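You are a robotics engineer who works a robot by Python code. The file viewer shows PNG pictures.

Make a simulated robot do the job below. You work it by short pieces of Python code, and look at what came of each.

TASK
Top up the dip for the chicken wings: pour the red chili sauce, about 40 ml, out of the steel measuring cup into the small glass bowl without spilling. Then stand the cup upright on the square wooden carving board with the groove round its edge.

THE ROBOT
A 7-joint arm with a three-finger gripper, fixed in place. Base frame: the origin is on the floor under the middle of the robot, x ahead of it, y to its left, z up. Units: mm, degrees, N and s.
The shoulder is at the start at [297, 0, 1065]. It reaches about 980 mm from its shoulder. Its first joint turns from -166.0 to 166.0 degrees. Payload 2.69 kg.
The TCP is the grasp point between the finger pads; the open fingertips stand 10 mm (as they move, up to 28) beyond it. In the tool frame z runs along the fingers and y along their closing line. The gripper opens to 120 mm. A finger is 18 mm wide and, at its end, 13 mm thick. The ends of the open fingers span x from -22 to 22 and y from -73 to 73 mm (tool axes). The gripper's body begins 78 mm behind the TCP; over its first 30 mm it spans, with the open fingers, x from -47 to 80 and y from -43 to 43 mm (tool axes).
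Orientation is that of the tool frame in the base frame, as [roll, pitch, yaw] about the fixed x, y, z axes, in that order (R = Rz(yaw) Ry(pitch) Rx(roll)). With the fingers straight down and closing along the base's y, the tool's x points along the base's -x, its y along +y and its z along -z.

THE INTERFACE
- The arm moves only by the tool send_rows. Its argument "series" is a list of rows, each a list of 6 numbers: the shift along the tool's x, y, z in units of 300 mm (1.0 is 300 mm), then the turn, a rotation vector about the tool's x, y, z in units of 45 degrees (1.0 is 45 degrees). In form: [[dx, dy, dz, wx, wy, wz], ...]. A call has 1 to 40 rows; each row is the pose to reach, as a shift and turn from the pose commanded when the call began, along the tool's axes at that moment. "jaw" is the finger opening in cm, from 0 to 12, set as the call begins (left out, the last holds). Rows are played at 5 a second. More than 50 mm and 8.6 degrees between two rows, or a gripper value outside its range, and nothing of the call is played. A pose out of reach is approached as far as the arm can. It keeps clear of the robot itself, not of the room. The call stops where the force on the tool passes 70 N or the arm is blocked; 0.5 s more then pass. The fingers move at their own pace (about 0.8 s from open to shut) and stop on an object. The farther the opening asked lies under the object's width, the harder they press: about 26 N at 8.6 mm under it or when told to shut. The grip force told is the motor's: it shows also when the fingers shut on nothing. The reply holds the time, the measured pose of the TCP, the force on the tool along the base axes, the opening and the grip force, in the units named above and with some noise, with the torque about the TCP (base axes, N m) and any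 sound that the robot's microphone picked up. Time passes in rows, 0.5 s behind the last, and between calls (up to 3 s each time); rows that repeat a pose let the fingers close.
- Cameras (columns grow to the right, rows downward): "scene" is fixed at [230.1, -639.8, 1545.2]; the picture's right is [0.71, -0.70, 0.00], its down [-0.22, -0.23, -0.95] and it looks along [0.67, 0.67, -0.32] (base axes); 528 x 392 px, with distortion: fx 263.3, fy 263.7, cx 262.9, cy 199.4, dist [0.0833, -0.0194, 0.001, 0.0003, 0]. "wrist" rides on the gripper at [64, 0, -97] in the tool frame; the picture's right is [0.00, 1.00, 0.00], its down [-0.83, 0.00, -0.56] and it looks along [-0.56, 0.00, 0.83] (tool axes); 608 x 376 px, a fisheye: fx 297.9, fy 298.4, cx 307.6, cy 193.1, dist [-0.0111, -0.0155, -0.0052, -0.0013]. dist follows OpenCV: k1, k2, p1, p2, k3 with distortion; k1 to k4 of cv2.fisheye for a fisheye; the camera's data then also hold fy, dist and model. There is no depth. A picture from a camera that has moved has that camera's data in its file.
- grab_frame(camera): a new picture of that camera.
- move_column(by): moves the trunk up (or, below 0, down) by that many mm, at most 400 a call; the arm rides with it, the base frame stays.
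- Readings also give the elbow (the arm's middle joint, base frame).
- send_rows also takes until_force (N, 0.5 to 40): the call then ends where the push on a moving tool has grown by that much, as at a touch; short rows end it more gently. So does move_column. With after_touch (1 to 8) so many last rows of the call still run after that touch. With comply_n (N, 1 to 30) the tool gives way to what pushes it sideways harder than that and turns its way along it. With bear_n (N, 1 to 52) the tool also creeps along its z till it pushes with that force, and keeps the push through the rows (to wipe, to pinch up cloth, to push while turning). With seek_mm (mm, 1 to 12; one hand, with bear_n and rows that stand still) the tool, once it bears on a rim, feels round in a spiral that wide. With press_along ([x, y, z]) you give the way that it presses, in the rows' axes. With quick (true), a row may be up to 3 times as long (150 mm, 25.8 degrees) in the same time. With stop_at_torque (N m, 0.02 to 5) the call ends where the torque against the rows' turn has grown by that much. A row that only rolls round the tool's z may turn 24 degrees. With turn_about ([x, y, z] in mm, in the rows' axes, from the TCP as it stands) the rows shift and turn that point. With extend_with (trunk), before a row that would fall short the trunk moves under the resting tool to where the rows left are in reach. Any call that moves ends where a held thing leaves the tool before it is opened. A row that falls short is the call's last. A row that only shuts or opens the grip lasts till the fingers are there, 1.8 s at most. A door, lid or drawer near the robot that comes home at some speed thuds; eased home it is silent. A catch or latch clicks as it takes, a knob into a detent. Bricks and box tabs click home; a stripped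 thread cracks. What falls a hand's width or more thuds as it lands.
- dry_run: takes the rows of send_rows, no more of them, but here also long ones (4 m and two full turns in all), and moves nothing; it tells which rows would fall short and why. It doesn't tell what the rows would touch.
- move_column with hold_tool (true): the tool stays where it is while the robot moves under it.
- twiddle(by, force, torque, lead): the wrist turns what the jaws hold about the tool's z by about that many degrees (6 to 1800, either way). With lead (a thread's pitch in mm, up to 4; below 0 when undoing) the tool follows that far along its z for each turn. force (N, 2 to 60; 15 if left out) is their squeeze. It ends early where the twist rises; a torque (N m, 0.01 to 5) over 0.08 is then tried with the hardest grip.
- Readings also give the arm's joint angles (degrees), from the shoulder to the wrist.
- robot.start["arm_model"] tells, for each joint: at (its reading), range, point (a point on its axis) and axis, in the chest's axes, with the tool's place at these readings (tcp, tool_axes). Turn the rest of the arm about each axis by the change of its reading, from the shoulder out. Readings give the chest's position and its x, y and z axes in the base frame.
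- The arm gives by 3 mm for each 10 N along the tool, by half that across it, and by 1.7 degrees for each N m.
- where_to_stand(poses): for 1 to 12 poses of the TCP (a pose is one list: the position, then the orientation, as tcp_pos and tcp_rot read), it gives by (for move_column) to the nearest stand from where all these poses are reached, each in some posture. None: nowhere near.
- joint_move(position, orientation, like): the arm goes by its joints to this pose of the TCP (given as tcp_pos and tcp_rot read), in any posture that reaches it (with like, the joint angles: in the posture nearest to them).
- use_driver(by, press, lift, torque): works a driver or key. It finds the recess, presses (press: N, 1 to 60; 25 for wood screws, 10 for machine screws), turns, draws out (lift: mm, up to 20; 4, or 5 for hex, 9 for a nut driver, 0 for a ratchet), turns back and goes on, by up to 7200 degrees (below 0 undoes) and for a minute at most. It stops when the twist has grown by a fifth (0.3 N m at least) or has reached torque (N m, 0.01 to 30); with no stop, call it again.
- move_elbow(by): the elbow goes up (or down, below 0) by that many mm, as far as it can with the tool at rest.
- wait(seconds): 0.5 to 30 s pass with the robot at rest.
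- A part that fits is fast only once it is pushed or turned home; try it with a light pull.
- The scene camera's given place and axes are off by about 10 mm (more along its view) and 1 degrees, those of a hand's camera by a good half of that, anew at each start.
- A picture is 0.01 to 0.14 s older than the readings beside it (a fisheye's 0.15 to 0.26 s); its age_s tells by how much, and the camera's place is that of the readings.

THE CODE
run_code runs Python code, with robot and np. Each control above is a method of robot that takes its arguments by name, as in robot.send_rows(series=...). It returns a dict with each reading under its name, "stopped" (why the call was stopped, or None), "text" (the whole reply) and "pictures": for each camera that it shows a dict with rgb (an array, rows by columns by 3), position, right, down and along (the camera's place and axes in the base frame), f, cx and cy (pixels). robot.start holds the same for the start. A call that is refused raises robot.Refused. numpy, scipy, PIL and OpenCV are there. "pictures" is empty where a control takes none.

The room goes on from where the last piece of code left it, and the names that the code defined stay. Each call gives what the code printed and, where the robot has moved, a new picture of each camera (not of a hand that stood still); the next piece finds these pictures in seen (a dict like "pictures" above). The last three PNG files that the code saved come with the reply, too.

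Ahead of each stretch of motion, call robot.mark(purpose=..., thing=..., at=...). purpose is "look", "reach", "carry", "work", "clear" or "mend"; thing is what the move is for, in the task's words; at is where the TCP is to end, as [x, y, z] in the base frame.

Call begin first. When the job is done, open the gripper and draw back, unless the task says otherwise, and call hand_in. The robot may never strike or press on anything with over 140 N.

Request:
begin()

```text
The code runs in /workdir/runs/start0.
time: 0.0
tcp_pos: [501.4, 304.6, 1255.4]
tcp_rot: [-180.0, 0.0, -180.0]
wrist_force: [-0.7, -0.3, -0.6]
moment: [-0.02, -0.01, 0.01]
gripper_width: 120.0
grasp_force: 0.0
joint angles: [-46.2, -3.0, 9.6, 93.8, 0.5, 89.1, 55.7]
elbow: [303.2, 19.2, 1459.5]
trunk travel left (down, up): [-362.0, 224.0]
chest position: [296.9, 0.5, 1064.3]
chest axes: [[1.0, 0.0, -0.0008], [0.0, 1.0, -0.0006], [0.0008, 0.0006, 1.0]]
at 0 s; pictures: scene, wrist
```

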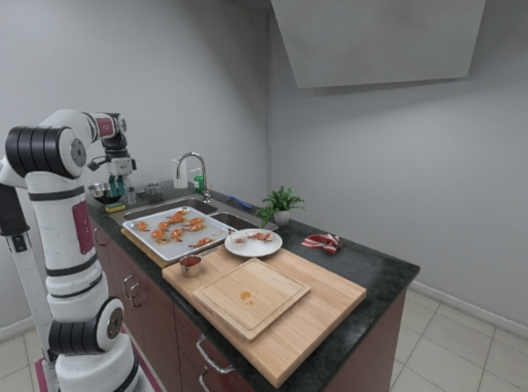

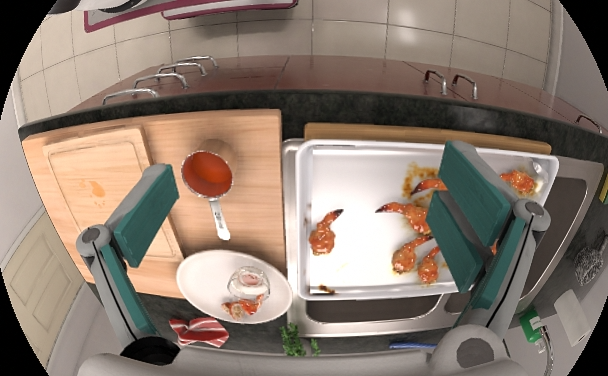

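```python
from PIL import Image
import cv2
s=robot.start
print({k:v for k,v in s.items() if k!='pictures'})
for n,p in s['pictures'].items():
    print(n,{k:v for k,v in p.items() if k!='rgb'})
def crop(p,box,sc,name):
    im=Image.fromarray(p['rgb']).crop(box); im=im.resize((int(im.width*sc),int(im.height*sc)),Image.BICUBIC); im.save(name)
P0=s['pictures']
crop(P0['scene'],(150,200,330,350),6,'a.png')
crop(P0['wrist'],(140,110,320,340),5,'b.png')
```

```text
{'stopped': None, 'text': 'time: 0.0\ntcp_pos: [501.4, 304.6, 1255.4]\ntcp_rot: [-180.0, 0.0, -180.0]\nwrist_force: [-0.7, -0.3, -0.6]\nmoment: [-0.02, -0.01, 0.01]\ngripper_width: 120.0\ngrasp_force: 0.0\njoint angles: [-46.2, -3.0, 9.6, 93.8, 0.5, 89.1, 55.7]\nelbow: [303.2, 19.2, 1459.5]\ntrunk travel left (down, up): [-362.0, 224.0]\nchest position: [296.9, 0.5, 1064.3]\nchest axes: [[1.0, 0.0, -0.0008], [0.0, 1.0, -0.0006], [0.0008, 0.0006, 1.0]]', 'time': 0.0, 'tcp_pos': [501.4, 304.6, 1255.4], 'tcp_rot': [-180.0, 0.0, -180.0], 'wrist_force': [-0.7, -0.3, -0.6], 'moment': [-0.02, -0.01, 0.01], 'gripper_width': 120.0, 'grasp_force': 0.0, 'joint angles': [-46.2, -3.0, 9.6, 93.8, 0.5, 89.1, 55.7], 'elbow': [303.2, 19.2, 1459.5], 'trunk travel left (down, up)': [-362.0, 224.0], 'chest position': [296.9, 0.5, 1064.3], 'chest axes': [[1.0, 0.0, -0.0008], [0.0, 1.0, -0.0006], [0.0008, 0.0006, 1.0]], 'arm_model': {'at': [-46.18, -3.01, 9.56, 93.81, 0.5, 89.15, 55.72], 'range': [[-164.0, 164.0], [-84.0, 118.0], [-147.0, 147.0], [2.0, 147.0], [-164.0, 164.0], [-115.0, 115.0], [-172.0, 172.0]], 'point': [[-0.7, -0.5, -156.3], [-0.8, -0.6, 1.5], [-5.2, -5.2, 119.0], [6.3, 16.1, 395.1], [69.0, 108.7, 432.1], [202.2, 304.1, 428.8], [202.2, 304.1, 358.8]], 'axis': [[0.0008, 0.0006, -1.0], [-0.7215, 0.6924, -0.0001], [-0.0371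, -0.0384, 0.9986], [-0.8263, 0.5631, -0.009], [0.5632, 0.8262, -0.0139], [-0.8263, 0.5632, -0.0004], [0.0008, 0.0006, -1.0]], 'slides': [False, False, False, False, False, False, False], 'tcp': [202.4, 304.2, 193.4], 'tool_axes': [[-1.0, 0.0001, -0.0008], [0.0, 1.0, 0.0006], [0.0008, 0.0006, -1.0]]}}
scene {'position': array([ 230.1, -639.8, 1545.2]), 'right': array([ 0.7114, -0.7028,  0.    ]), 'down': array([-0.2235, -0.2262, -0.9481]), 'along': array([ 0.6663,  0.6744, -0.318 ]), 'f': 263.3, 'cx': 262.9, 'cy': 199.4, 'fy': 263.7, 'dist': array([ 0.0833, -0.0194,  0.001 ,  0.0003,  0.    ]), 'model': 'radial', 'age_s': 0.039}
wrist {'position': array([ 437.1,  304.5, 1351.3]), 'right': array([-5.7e-03,  1.0e+00,  7.0e-04]), 'down': array([0.8313, 0.0044, 0.5557]), 'along': array([ 0.5557,  0.0037, -0.8313]), 'f': 297.9, 'cx': 307.6, 'cy': 193.1, 'fy': 298.4, 'dist': array([-0.0111, -0.0155, -0.0052, -0.0013]), 'model': 'fisheye', 'age_s': 0.221}
at 0 s; pictures: a.png, b.png
```

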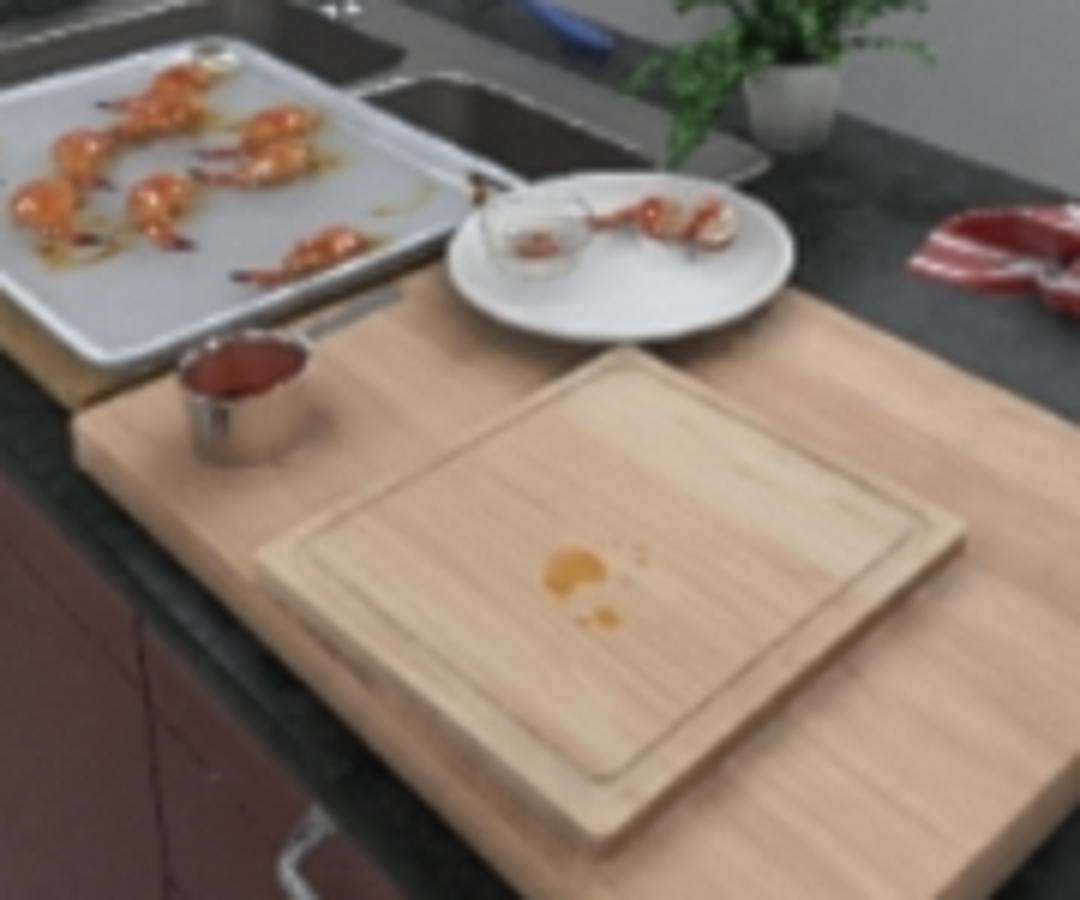

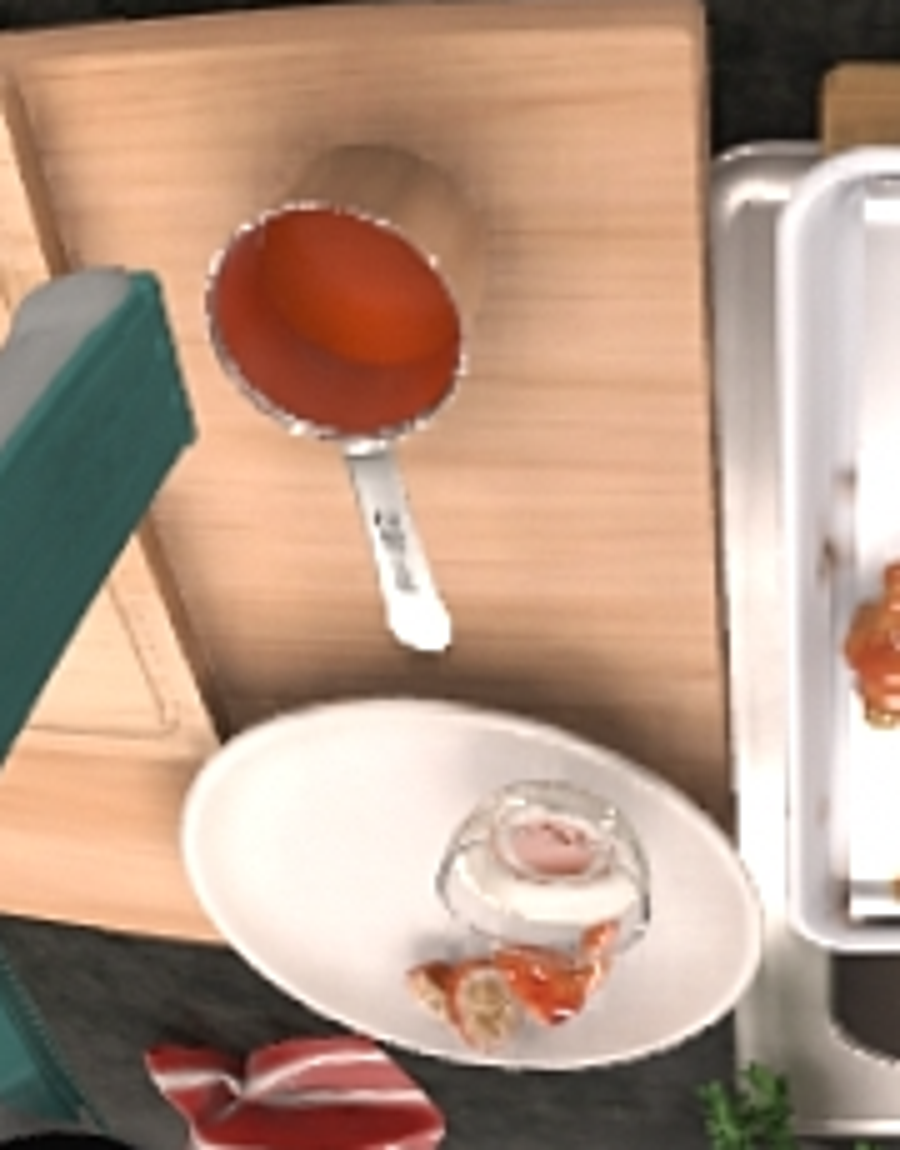

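```python
from scipy.spatial.transform import Rotation as Rot
from scipy.optimize import least_squares
def KK(p): return np.array([[p['f'],0,p['cx']],[0,p['fy'],p['cy']],[0,0,1.]])
def RC(p): return np.array([p['right'],p['down'],p['along']],float)
def ray(p,uv):
    a=np.array(uv,float).reshape(-1,1,2)
    if p['model']=='fisheye': n=cv2.fisheye.undistortPoints(a,KK(p),np.array(p['dist'],float))
    else: n=cv2.undistortPoints(a,KK(p),np.array(p['dist'],float))
    n=n.reshape(-1,2); d=np.c_[n,np.ones(len(n))]@RC(p)
    d/=np.linalg.norm(d,axis=1)[:,None]
    return d if np.ndim(uv)>1 else d[0]
def proj(p,X):
    X1=np.atleast_2d(np.array(X,float)); c=(X1-p['position'])@RC(p).T
    if p['model']=='fisheye':
        r=np.hypot(c[:,0],c[:,1]); th=np.arctan2(r,c[:,2]); k=p['dist']
        td=th*(1+k[0]*th**2+k[1]*th**4+k[2]*th**6+k[3]*th**8)
        u=np.c_[p['f']*td*c[:,0]/r+p['cx'],p['fy']*td*c[:,1]/r+p['cy']]
    else: u=cv2.projectPoints(c.reshape(-1,1,3),np.zeros(3),np.zeros(3),KK(p),np.array(p['dist'],float))[0].reshape(-1,2)
    return u if np.ndim(X)>1 else u[0]
def onz(p,uv,z):
    d=ray(p,uv); o=np.array(p['position'])
    return o+d*((z-o[2])/d[...,2])[...,None]
def tri(*obs):
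    A=np.zeros((3,3));b=np.zeros(3);L=[]
    for p,uv in obs:
        d=ray(p,uv);M=np.eye(3)-np.outer(d,d);A+=M;b+=M@p['position'];L.append((M,p['position']))
    X=np.linalg.solve(A,b)
    return X.round(1),[round(float(np.linalg.norm(M@(X-o))),1) for M,o in L]
S=lambda x,y:(150+(x+.5)/6-.5,200+(y+.5)/6-.5)
W=lambda x,y:(140+(x+.5)/5-.5,110+(y+.5)/5-.5)
sc,wr=P0['scene'],P0['wrist']
for n,a,b in [('cup rim',S(245,365),W(335,322)),('handle tip',S(398,292),W(425,648)),('bowl sauce',S(537,245),W(548,845)),('bowl rim',S(537,213),W(545,880)),('big board corner',S(76,415),W(698,22)),('carv far corner',S(628,343),W(218,742)),('plate',S(620,255),W(470,883)),('wing tip',S(235,276),(343,210))]:
    print(n,tri((sc,a),(wr,b)))
crop(wr,(0,60,304,376),3.5,'a.png')
crop(sc,(165,240,225,290),18,'b.png')
crop(sc,(215,220,295,265),14,'c.png')
```

```text
cup rim (array([ 640.8,  165.8, 1012.6]), [6.9, 6.9])
handle tip (array([ 760.7,  172.9, 1012.5]), [6.3, 6.3])
bowl sauce (array([895.5, 192.5, 986.4]), [10.5, 10.5])
bowl rim (array([ 895.8,  194.2, 1008.4]), [14.0, 14.0])
big board corner (array([574.1, 265.6, 964.4]), [6.9, 6.9])
carv far corner (array([860.9,  57.1, 974.2]), [12.0, 12.0])
plate (array([940.4, 150.8, 975. ]), [12.3, 12.3])
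wing tip (array([742.7, 365.4, 957.8]), [7.3, 7.3])
at 0 s; pictures: a.png, b.png, c.png
```

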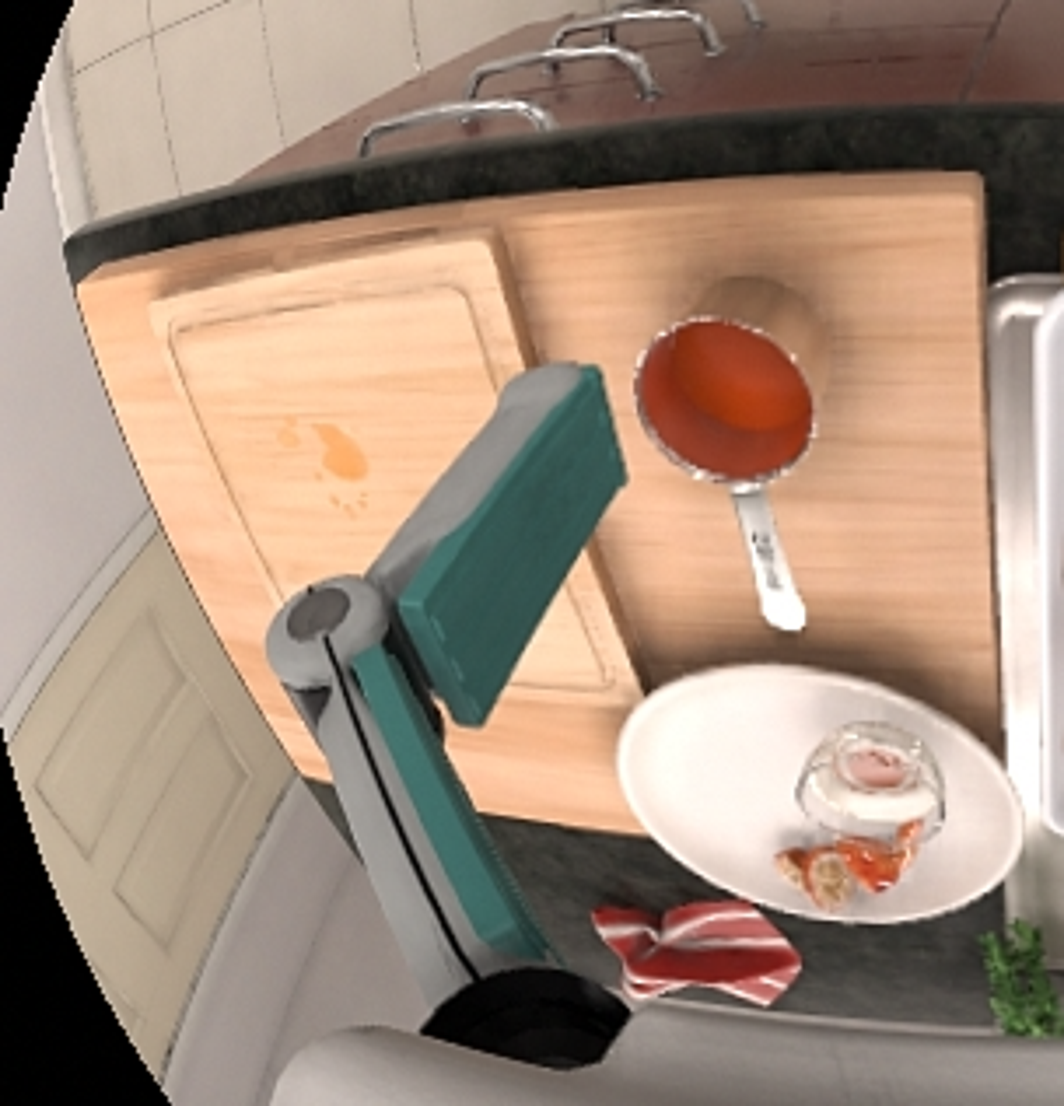

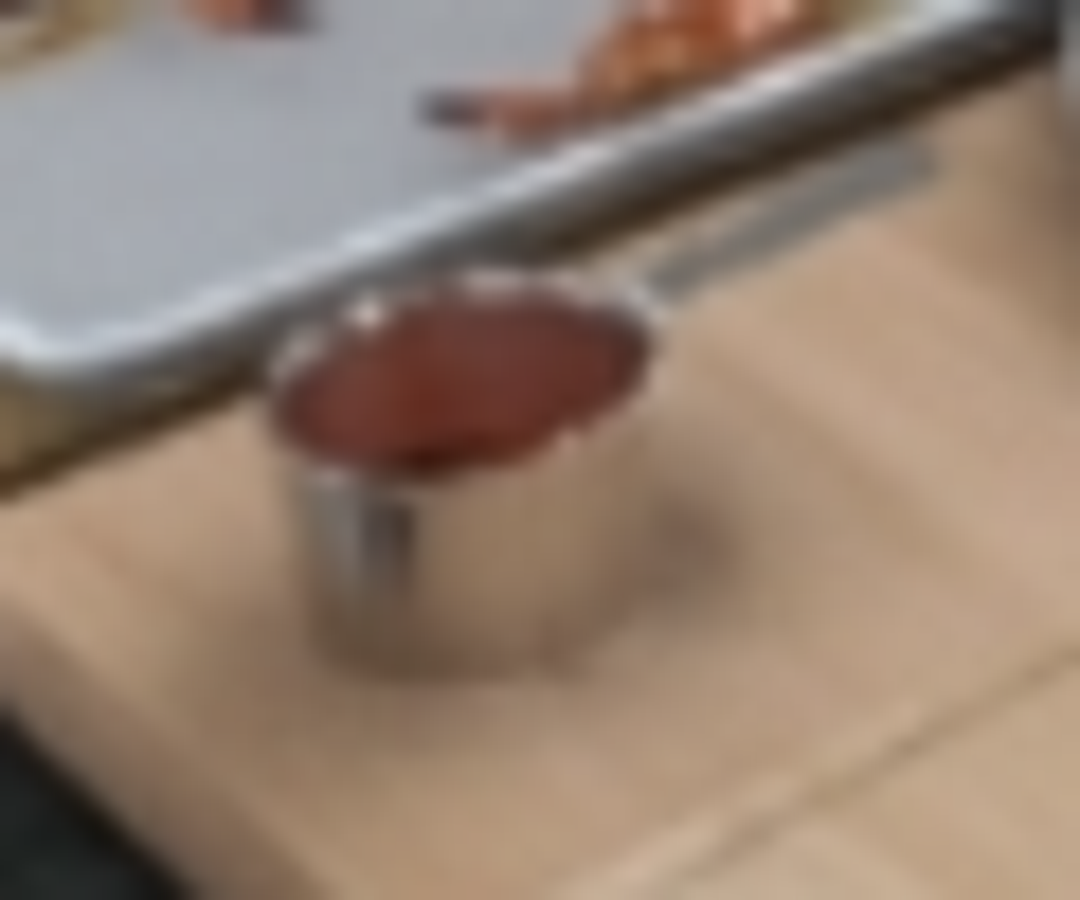

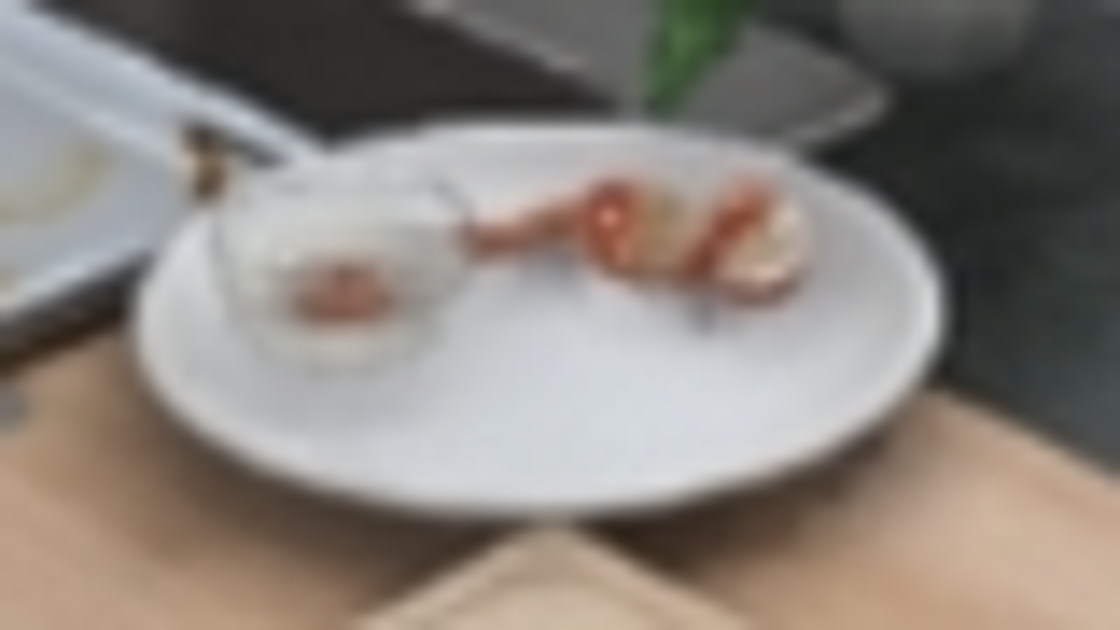

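```python
from scipy.spatial.transform import Slerp
def Rof(rpy): return Rot.from_euler('xyz',rpy,degrees=True).as_matrix()
def rpy(R): return Rot.from_matrix(R).as_euler('xyz',degrees=True)
def Rax(ax,deg): ax=np.array(ax,float); return Rot.from_rotvec(ax/np.linalg.norm(ax)*np.radians(deg)).as_matrix()
def Rtool(az,e):
    a,e=np.radians([az,e]); z=np.array([np.cos(a)*np.cos(e),np.sin(a)*np.cos(e),-np.sin(e)]); x=np.array([np.cos(a)*np.sin(e),np.sin(a)*np.sin(e),np.cos(e)])
    return np.c_[x,np.cross(z,x),z]
cmd=[np.array(s['tcp_pos']),Rof(s['tcp_rot'])]
def rows(poses):
    p0,R0=cmd
    return [list(map(float,np.r_[R0.T@(np.array(p)-p0)/300,np.degrees(Rot.from_matrix(R0.T@R).as_rotvec())/45])) for p,R in poses]
def avg(cam,n=6):
    L=[robot.grab_frame(camera=cam) for _ in range(n)]
    ps=[l['pictures'][cam] for l in L]; p=dict(ps[-1])
    p['rgb']=np.mean([q['rgb'] for q in ps],0).round().astype(np.uint8)
    for k in ('position','right','down','along'): p[k]=np.mean([q[k] for q in ps],0)
    return p,L
W0,L=avg('wrist'); S0,_=avg('scene')
print(L[-1]['text'])
print([l['pictures']['wrist']['position'] for l in L], W0['along'],W0['right'])
Rg=Rtool(-57,30); cup=np.array([641,166,995.])
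def hv(a): return np.array([np.cos(np.radians(a)),np.sin(np.radians(a)),0])
bowl=np.array([895,193,1010.])
for yaw in (0,-15,-30):
    Z=Rax([0,0,1],yaw); u=hv(-80+yaw); ax=np.cross([0,0,1],u)
    lipv=36*u+[0,0,18]
    ps=[(cup-110*Rg[:,2],Rg),(cup,Rg),(cup+[0,0,80],Rg)]
    for th in (0,30,60,80,100,120,60,0):
        T=Rax(ax,th); ps.append((bowl+[0,0,max(20,70-th*.6)]-T@lipv,T@Z@Rg))
    ps.append((np.array([720,-80,1012.]),Z@Rg))
    print(yaw,robot.dry_run(series=rows(ps))['text'])
crop(W0,(170,130,250,250),9,'a.png')
crop(W0,(210,250,290,330),12,'b.png')
```

```text
taken
[array([ 437.1,  304.5, 1351.3]), array([ 437.1,  304.5, 1351.3]), array([ 437.1,  304.5, 1351.3]), array([ 437.1,  304.5, 1351.3]), array([ 437.1,  304.5, 1351.3]), array([ 437.1,  304.5, 1351.3])] [ 0.5557  0.0037 -0.8313] [-5.7e-03  1.0e+00  7.0e-04]
0 every row is in reach
-15 every row is in reach
-30 would fall short: row 4 (row 4: joint 6 at its end (1 is at the shoulder); short by 4.0 mm and 0.0 degrees; another posture of the arm reaches the last pose; with extend_with the robot looks for a place from which the rows are in reach)
at 0 s; pictures: scene, wrist, a.png, b.png
```

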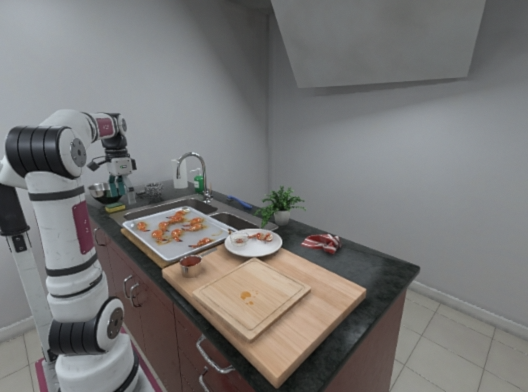

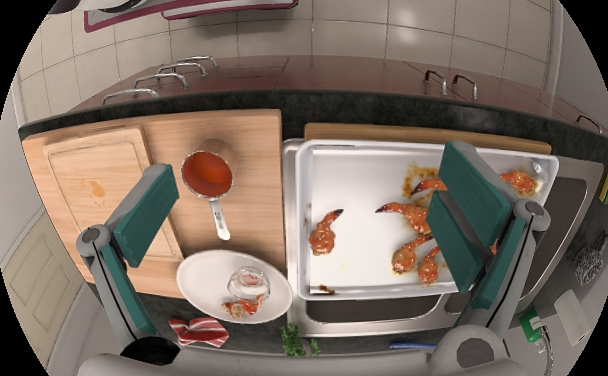

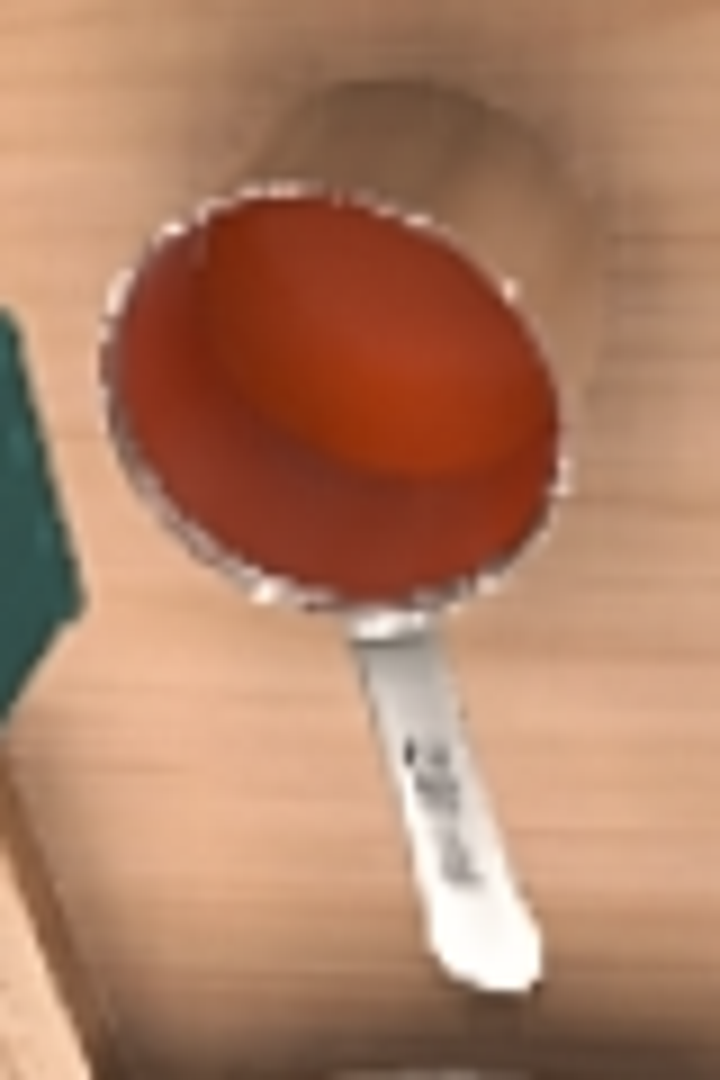

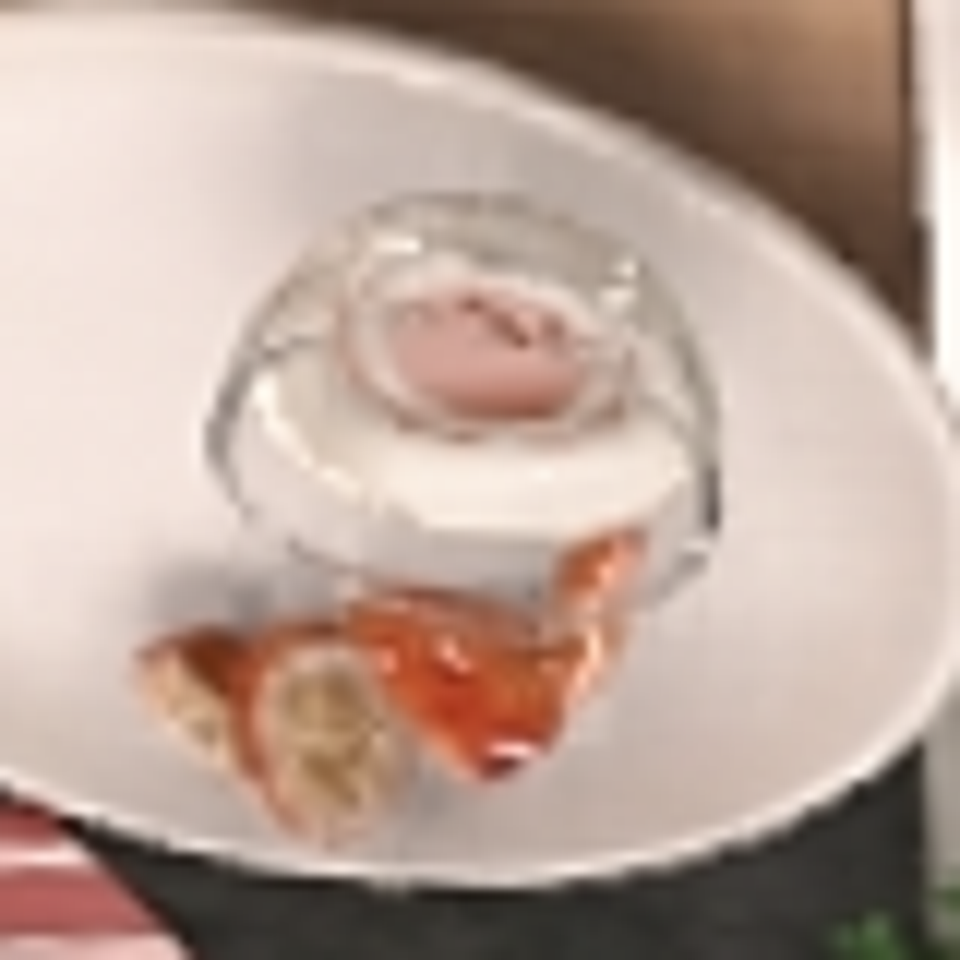

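```python
Rs=Rof(s['tcp_rot']); ps0=np.array(s['tcp_pos'])
camt=Rs.T@(W0['position']-ps0); camR=RC(W0)@Rs
print(camt,camR)
def vcam(p,R):
    q=dict(W0); q['position']=p+R@camt; M=camR@R.T; q['right'],q['down'],q['along']=M; return q
pre=cup-100*Rg[:,2]
sl=Slerp([0,1],Rot.from_matrix([Rs,Rg]))
for t in (.3,.4,.5,.6,.7,.8,.9,1):
    p=ps0+(pre-ps0)*t; R=sl(t).as_matrix(); q=vcam(p,R)
    print(t,p.round(),'wrist',(p-235*R[:,2]).round(),'cam',q['position'].round(),proj(q,[cup,bowl,[720,-80,977]]).round().tolist())
```

```text
[ 64.3  -0.1 -95.9] [[ 5.700e-03  1.000e+00 -7.000e-04]
 [-8.313e-01  4.400e-03 -5.557e-01]
 [-5.557e-01  3.700e-03  8.313e-01]]
0.3 [ 529.  285. 1192.] wrist [ 547.  368. 1411.] cam [ 483.  287. 1298.] [[218.0, 150.0], [165.0, 288.0], [104.0, 102.0]]
0.4 [ 538.  278. 1171.] wrist [ 550.  388. 1379.] cam [ 498.  284. 1279.] [[225.0, 142.0], [138.0, 272.0], [121.0, 67.0]]
0.5 [ 548.  272. 1150.] wrist [ 548.  405. 1344.] cam [ 513.  282. 1260.] [[233.0, 135.0], [113.0, 248.0], [147.0, 35.0]]
0.6 [ 557.  265. 1129.] wrist [ 541.  418. 1307.] cam [ 526.  281. 1239.] [[243.0, 128.0], [92.0, 217.0], [180.0, 9.0]]
0.7 [ 566.  258. 1108.] wrist [ 530.  425. 1270.] cam [ 538.  281. 1218.] [[255.0, 122.0], [79.0, 179.0], [219.0, -10.0]]
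0.8 [ 575.  252. 1087.] wrist [ 516.  426. 1233.] cam [ 549.  281. 1196.] [[269.0, 117.0], [75.0, 135.0], [264.0, -20.0]]
0.9 [ 585.  245. 1066.] wrist [ 500.  421. 1197.] cam [ 558.  282. 1172.] [[287.0, 114.0], [82.0, 89.0], [311.0, -20.0]]
1 [ 594.  239. 1045.] wrist [ 483.  409. 1162.] cam [ 566.  281. 1149.] [[307.0, 112.0], [101.0, 42.0], [358.0, -10.0]]
at 0 s; pictures: none, as the robot has not moved
```

```python
def ease(n,ramp=.25):
    t=(np.arange(1000)+.5)/1000; v=np.minimum(1,np.minimum(t,1-t)/ramp); v=np.sin(v*np.pi/2)
    c=np.r_[0,np.cumsum(v)]; c/=c[-1]; return np.interp(np.arange(1,n+1)/n,np.linspace(0,1,1001),c)
def seg(p1,R1,n,start=None):
    p0,R0=start or cmd; sl=Slerp([0,1],Rot.from_matrix([R0,R1]))
    return [(p0+(np.array(p1)-p0)*t,sl(min(t,1)).as_matrix()) for t in ease(n)]
def go(poses,**k):
    global last
    r=robot.send_rows(series=rows(poses),**k); last=r
    if r['stopped']: cmd[:]=[np.array(r['tcp_pos']),Rof(r['tcp_rot'])]
    else: cmd[:]=[np.array(poses[-1][0],float),poses[-1][1]]
    print(r['text']); return r
robot.mark(purpose='reach',thing='steel measuring cup',at=[641,166,995])
t=.76
r=go(seg(ps0+(pre-ps0)*t,sl(t).as_matrix(),17))
W1,_=avg('wrist',4); S1,_=avg('scene',4); r1=r
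print(cmd[0],rpy(cmd[1]))
crop(W1,(0,0,608,376),2,'a.png')
```

```text
time: 3.9
tcp_pos: [572.5, 257.0, 1095.4]
tcp_rot: [-161.4, -46.8, -98.8]
wrist_force: [0.3, 0.3, 0.6]
moment: [0.01, 0.02, -0.01]
gripper_width: 120.0
grasp_force: 0.0
joint angles: [-48.4, 21.6, 17.6, 104.2, -35.2, 97.6, -13.0]
elbow: [407.9, 141.2, 1418.2]
joints allow a turn about the tool's z of: [70.0, -180.0]
trunk travel left (down, up): [-362.0, 224.0]
chest position: [297.0, 0.8, 1064.3]
chest axes: [[1.0, 0.0, -0.0008], [0.0, 1.0, -0.0009], [0.0008, 0.0009, 1.0]]
[ 571.64898574  254.46356131 1095.496     ] [-161.25778698  -46.84353344  -98.71034656]
at 4 s; pictures: scene, wrist, a.png
```

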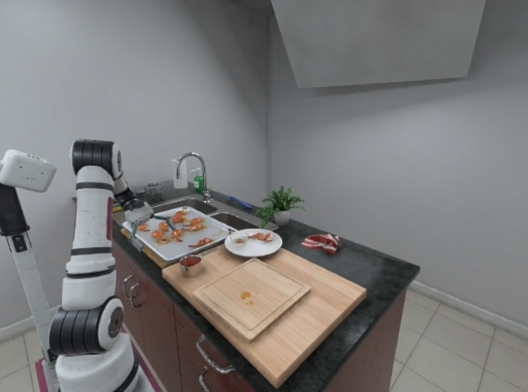

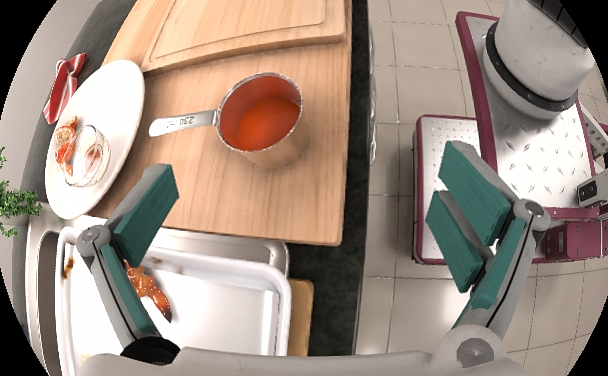

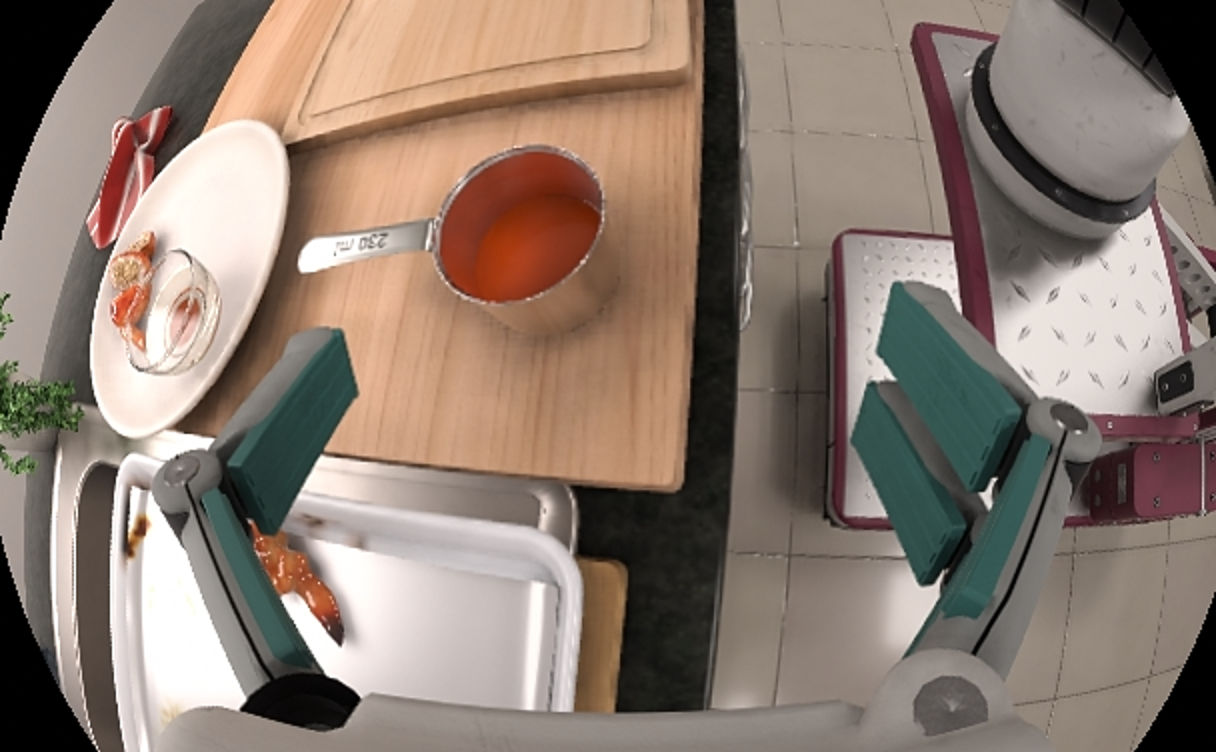

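```python
crop(W1,(140,55,330,185),6,'a.png')
crop(W1,(40,105,130,200),11,'b.png')
crop(W1,(130,0,370,300),4,'c.png')
print({k:v for k,v in W1.items() if k!='rgb'})
```

```text
{'position': array([ 544.6,  283. , 1205.3]), 'right': array([-0.9722, -0.0878, -0.2168]), 'down': array([-0.0331,  0.9693, -0.2438]), 'along': array([ 0.2315, -0.2299, -0.9453]), 'f': 297.9, 'cx': 307.6, 'cy': 193.1, 'fy': 298.4, 'dist': array([-0.0111, -0.0155, -0.0052, -0.0013]), 'model': 'fisheye', 'age_s': 0.237}
at 4 s; pictures: a.png, b.png, c.png
```

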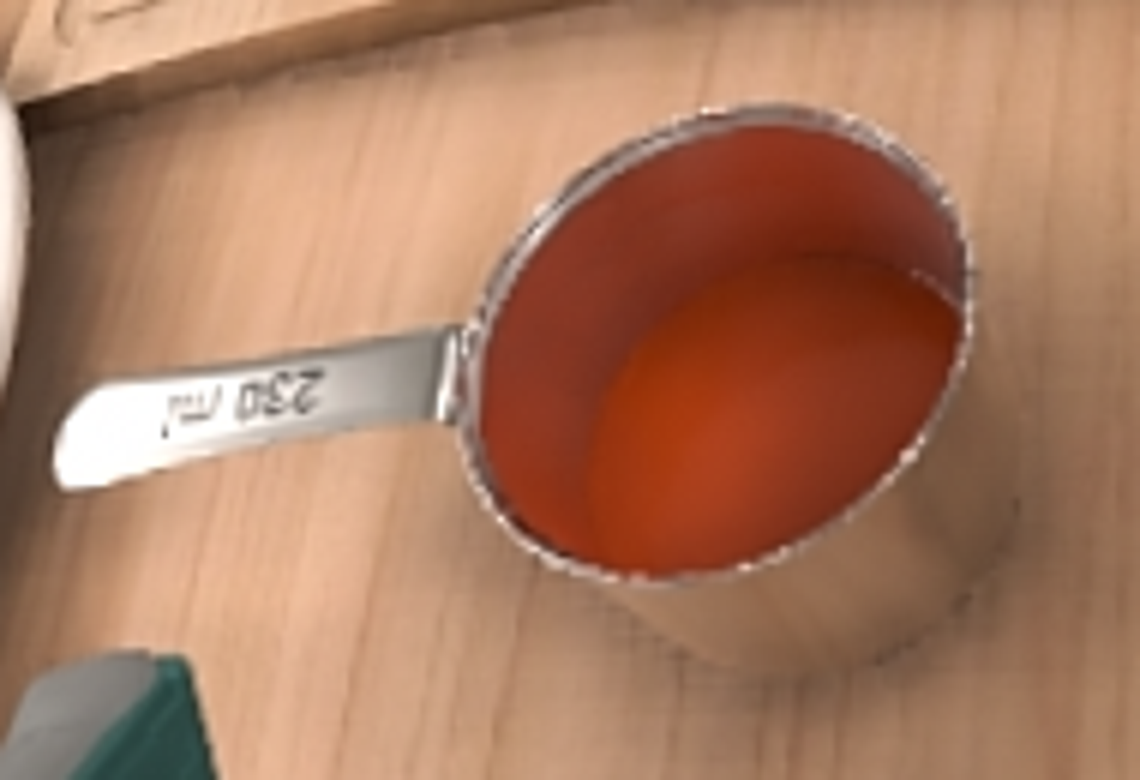

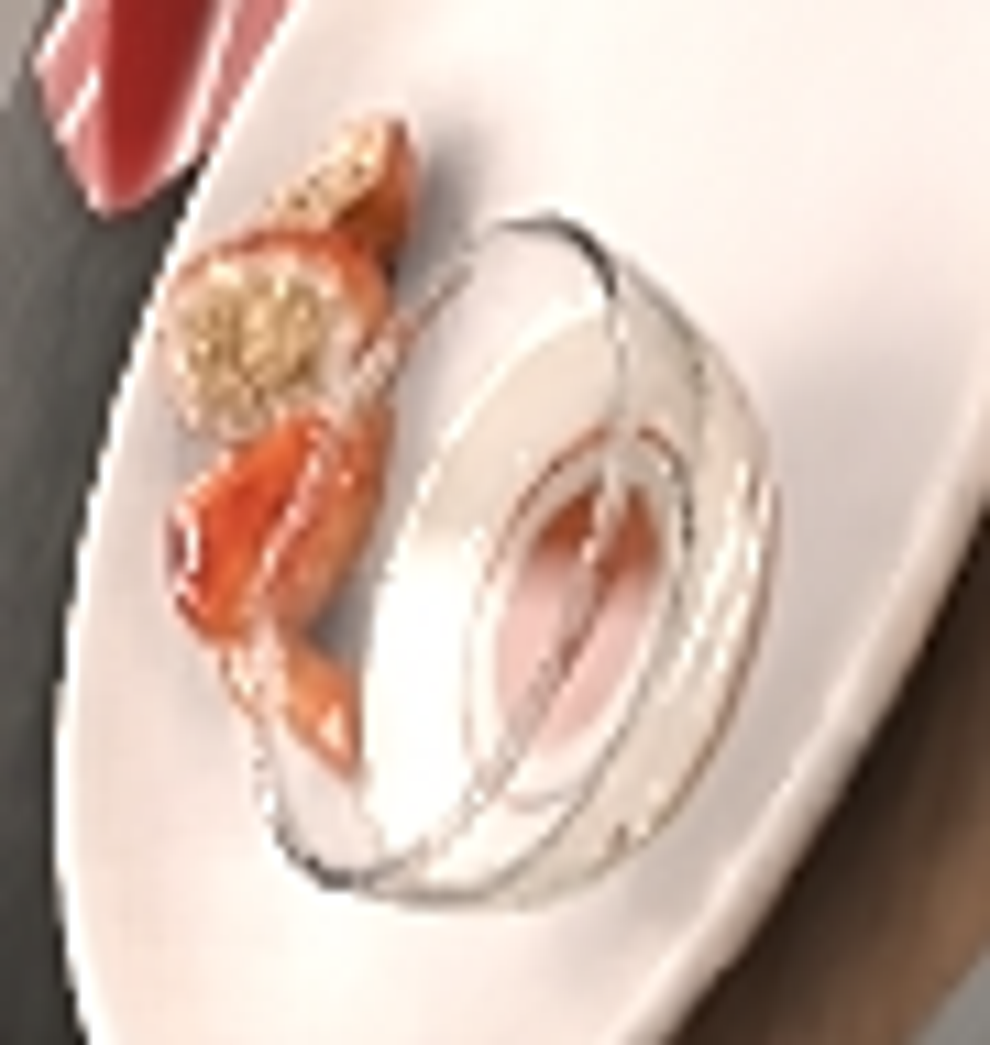

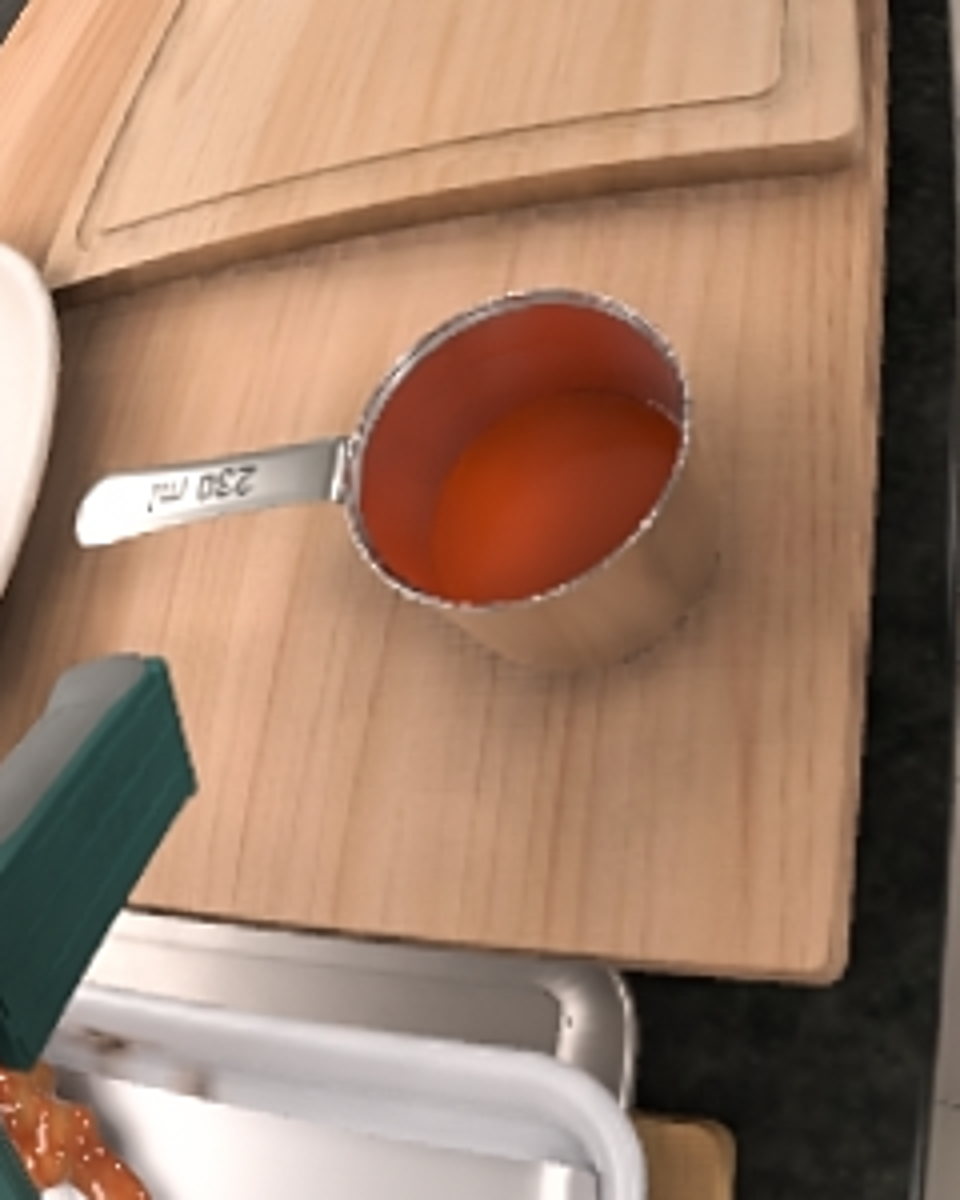

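```python
def C(x0,y0,k): return lambda pts:(np.array(pts,float)+.5)/k-.5+[x0,y0]
w1a,w1b,w1c,w1f=C(140,55,6),C(40,105,11),C(130,0,4),C(0,0,2)
w0a,w0b,w0c,w0d=C(170,130,9),C(210,250,12),C(140,110,5),C(0,60,3.5)
sa,sb,scc=C(150,200,6),C(165,240,18),C(215,220,14)
V={'w0':W0,'w1':W1,'s':S0}
circ={
'cuprim':([641,166,1012,36],{'w0':w0a([(285,183),(170,228),(115,290),(101,370),(130,490),(200,565),(262,600),(490,590),(567,485),(560,390),(515,285),(415,213)]),
  'w1':w1a([(780,100),(710,108),(620,145),(540,205),(485,295),(465,470),(500,530),(560,572),(640,586),(745,573),(835,528),(915,457),(962,365),(974,280),(950,195),(860,118)]),
  's':sb([(268,395),(365,305),(490,270),(600,282),(662,345),(570,440),(430,487),(325,478)])}),
'cupbase':([641,166,958,32],{'w0':w0a([(320,97),(400,78),(480,100),(550,160),(595,230)]),'w1':w1a([(720,665),(800,678),(880,660),(960,600),(1015,520)]),'s':sb([(330,660),(420,685),(520,672),(600,630)])}),
'sauce':([641,166,972,32],{'w0':w0a([(205,260),(225,360),(300,435),(410,477),(520,455)]),'w1':w1a([(590,530),(590,440),(640,340),(720,278),(820,255),(915,272)])}),
'bowlrim':([895,193,1008,41],{'w0':w0b([(207,435),(240,515),(300,560),(690,580),(722,510),(270,350)]),'w1':w1b([(545,213),(480,235),(400,330),(255,760),(275,840),(335,888),(420,865),(500,770),(570,650),(615,500),(628,370),(612,262)]),'s':scc([(212,225),(290,183),(440,180),(475,225)])}),
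'plate':([940,150,980,125],{'w0':w0c([(182,830),(230,738),(390,697),(560,728),(700,815),(762,920),(700,1030),(560,1068),(400,1045),(250,955)]),'w1':w1f([(245,120),(289,170),(278,250),(240,340),(190,415),(135,437),(98,400),(91,330),(115,245),(160,175),(205,133)]),'s':scc([(132,315),(250,465),(520,520),(800,465),(945,310),(830,175),(550,120),(330,155)])}),
}
pts={
'htip':([760,173,1012],{'w0':w0a((495,992)),'w1':w1a((58,432)),'s':sb((930,150))}),
'hroot':([680,168,1012],{'w0':w0a((397,643)),'w1':w1a((440,375)),'s':sb((655,290))}),
'bcorner':([574,265,960],{'w0':w0c((697,24)),'w1':w1c((835,975)),'s':sa((76,417))}),
'ccorner':([580,57,975],{'w0':w0d((490,238)),'w1':w1c((855,135)),'s':sa((256,555))}),
'groove1':([600,40,975],{'w0':w0d((462,290)),'w1':w1c((775,92)),'s':sa((298,547))}),
'groove2':([840,40,975],{'w0':w0d((612,686)),'w1':w1c((82,245)),'s':sa((625,365))}),
'wing':([742,365,950],{'w0':(343,210),'w1':w1f((340,645)),'s':sa((233,276))}),
'bsauce':([895,192,980],{'w0':w0b((487,355)),'w1':w1b((578,620)),'s':scc((340,297))}),
'bone':([960,160,1000],{'w0':w0b((330,730)),'w1':w1b((255,335))}),
'traystain':([900,320,960],{'w0':(327,290),'w1':w1f((137,535)),'s':scc((205,165))}),
}
def corr(p,d):
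    q=dict(p); M=RC(p); q['position']=p['position']+M.T@d[:3]; M2=Rot.from_rotvec(np.radians(d[3:])).as_matrix().T@M
    q['right'],q['down'],q['along']=M2; return q
def cpts(c,n=240):
    a=np.linspace(0,2*np.pi,n+1); return np.c_[c[0]+c[3]*np.cos(a),c[1]+c[3]*np.sin(a),np.full(n+1,c[2])]
def cdist(U,uv):
    A=U[:-1];B=U[1:];M=(A+B)/2; i=np.argmin(((uv[:,None]-M[None])**2).sum(2),1); t=B[i]-A[i]; t/=np.linalg.norm(t,axis=1)[:,None]; d=uv-A[i]
    return d[:,0]*t[:,1]-d[:,1]*t[:,0]
def BA():
    def unpack(x):
        o=12;D={}
        for n in circ: D[n]=x[o:o+4];o+=4
        for n in pts: D[n]=x[o:o+3];o+=3
        return D
    def res(x,verb=False):
        D=unpack(x); Q={k:corr(v,x[:6] if k[0]=='w' else x[6:12]) for k,v in V.items()}
        R=[x[:6]/[3,3,4,.4,.4,.4],x[6:12]/[7,7,12,.8,.8,.8]]
        for n,(c,ob) in circ.items():
            for k,uv in ob.items():
                e=cdist(proj(Q[k],cpts(D[n])),uv); R.append(e/.5)
                if verb: print(n,k,round(float(np.sqrt((e**2).mean())),2),end='; ')
        for n,(c,ob) in pts.items():
            for k,uv in ob.items():
                e=proj(Q[k],D[n])-uv; R.append(e/.8)
                if verb: print(n,k,e.round(1),end='; ')
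        R.append((D['cuprim'][:2]-D['cupbase'][:2])/.2);R.append((D['cuprim'][:2]-D['sauce'][:2])/.2)
        R.append([(D['groove1'][2]-D['groove2'][2])/.5,(D['groove1'][2]-D['ccorner'][2])/1,(D['cupbase'][2]-1-D['bcorner'][2])/1.5])
        return np.concatenate(R)
    x0=np.concatenate([np.zeros(12)]+[c for c,_ in circ.values()]+[c for c,_ in pts.values()]).astype(float)
    o=least_squares(res,x0,loss='soft_l1',x_scale='jac'); sd=np.sqrt(np.diag(np.linalg.inv(o.jac.T@o.jac)))
    res(o.x,True); print('\ncams',o.x[:12].round(2),sd[:12].round(2)); D=unpack(o.x); E=unpack(sd)
    for n in D: print(n,D[n].round(1),E[n].round(1))
    return o.x[:6],o.x[6:12],D
np.set_printoptions(suppress=True)
dw,ds,D=BA()
```

```text
cuprim w0 0.39; cuprim w1 0.37; cuprim s 0.23; cupbase w0 0.53; cupbase w1 0.44; cupbase s 0.22; sauce w0 0.41; sauce w1 0.24; bowlrim w0 0.29; bowlrim w1 0.35; bowlrim s 0.28; plate w0 0.55; plate w1 0.8; plate s 0.26; htip w0 [-0.3 -0.3]; htip w1 [-0.2  0.1]; htip s [ 0.  -0.1]; hroot w0 [-0.1 -0.7]; hroot w1 [-0.5 -0.1]; hroot s [-0.4  0.5]; bcorner w0 [-0.5  0.3]; bcorner w1 [0.  0.2]; bcorner s [-1.  -0.1]; ccorner w0 [-0.6  0.2]; ccorner w1 [0.  0.3]; ccorner s [-0.5 -0.4]; groove1 w0 [ 0.4 -0.3]; groove1 w1 [ 0.1 -0. ]; groove1 s [2.1 0.3]; groove2 w0 [ 0.  -0.2]; groove2 w1 [-0.1 -0.2]; groove2 s [-0.  -0.5]; wing w0 [ 0.1 -0.1]; wing w1 [-0.  -0.1]; wing s [-0.  -0.1]; bsauce w0 [0.1 0.2]; bsauce w1 [ 0.1 -0.1]; bsauce s [-0.1  0.2]; bone w0 [-0.1 -0. ]; bone w1 [-0.  0.]; traystain w0 [-0.8 -0.3]; traystain w1 [-0.2  0.5]; traystain s [ 0.3 -0.2]; 
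cams [ 0.6  -0.25  0.1  -0.25  0.11 -0.36  2.05 -0.88  0.56 -0.8  -0.07 -0.04] [1.37 0.95 3.63 0.13 0.13 0.35 6.37 5.84 7.56 0.28 0.36 0.37]
cuprim [ 644.2  163.8 1002.8   39.7] [2.1 1.4 3.4 0.3]
cupbase [644.1 163.8 952.4  35.2] [2.2 1.4 3.8 0.8]
sauce [644.2 163.8 965.9  35. ] [2.1 1.4 3.9 0.8]
bowlrim [904.4 194.2 998.3  42.4] [4.2 1.8 3.9 0.4]
plate [949.3 149.9 972.4 129.6] [4.5 2.  4.  1.1]
htip [ 765.6  171.8 1002.6] [3.7 1.9 4.2]
hroot [689.  166.6 999.6] [3.2 2.  4.5]
bcorner [574.4 265.3 951. ] [2.  1.4 4. ]
ccorner [579.4  46.7 965.7] [2.2 2.5 3.7]
groove1 [602.7  26.6 965.9] [2.4 2.6 3.7]
groove2 [852.   40.8 965.9] [3.6 2.5 3.7]
wing [747.2 369.9 942.1] [4.4 2.  5.9]
bsauce [902.  195.1 973. ] [5.3 2.  4.7]
bone [996.1 154.7 989.6] [17.1  5.1  9.7]
traystain [969.8 352.3 943.4] [7.8 2.8 6.2]
at 4 s; pictures: none, as the robot has not moved
```

```python
T0=corr(vcam(np.zeros(3),np.eye(3)),dw)
for n,y,L_ in [('single',-60,[(341,330),(358,393),(270,533),(240,462)]),('up',60,[(895,283),(877,348),(975,490),(1008,420)]),('low',60,[(868,383),(852,440),(923,585),(952,528)])]:
    d=ray(T0,w1f(L_)); print(n,(T0['position']+d*((y-T0['position'][1])/d[:,1])[:,None]).round(1).tolist())
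Rg=Rax(hv(-51),4)@Rtool(-51,25)
print(Rg.round(3))
axis_pt=np.array([644.2,163.8,952+34.]); grasp=axis_pt-6*Rg[:,2]
off=np.array(r1['tcp_pos'])-cmd[0]; print(off)
pre=grasp-75*Rg[:,2]+[0,0,8]
bowl=np.array([904,194,998.])
for yaw in (0,-10):
    Z=Rax([0,0,1],yaw); u=hv(-77+yaw); ax=np.cross([0,0,1],u)
    lipv=Z@(D['cuprim'][:3]-grasp)+39*u
    ps=[(pre,Rg),(grasp,Rg),(grasp+[0,0,80],Rg)]
    for th in (0,30,60,80,100,125,60,0):
        T=Rax(ax,th); ps.append((bowl+[0,0,max(20,75-th*.6)]-T@lipv,T@Z@Rg))
    ps.append((np.array([720,-80,1002.]),Z@Rg))
    print(yaw,robot.dry_run(series=rows(ps))['text'])
print(pre,pre-235*Rg[:,2])
```

```text
single [[5.9, -60.0, 12.4], [-11.5, -60.0, 13.1], [-8.3, -60.0, -35.3], [7.6, -60.0, -34.4]]
up [[19.1, 60.0, 11.8], [2.5, 60.0, 12.8], [4.4, 60.0, -35.7], [18.9, 60.0, -36.0]]
low [[-6.8, 60.0, 12.6], [-23.6, 60.0, 12.3], [-20.9, 60.0, -35.5], [-5.6, 60.0, -34.9]]
[[ 0.217 -0.775  0.593]
 [-0.368 -0.628 -0.686]
 [ 0.904 -0.07  -0.422]]
[ 0.85101426  2.53643869 -0.096     ]
0 every row is in reach
-10 every row is in reach
[ 596.14525041  219.34824845 1028.14869158] [ 456.72714976  380.50674704 1127.22205603]
at 4 s; pictures: scene, wrist
```

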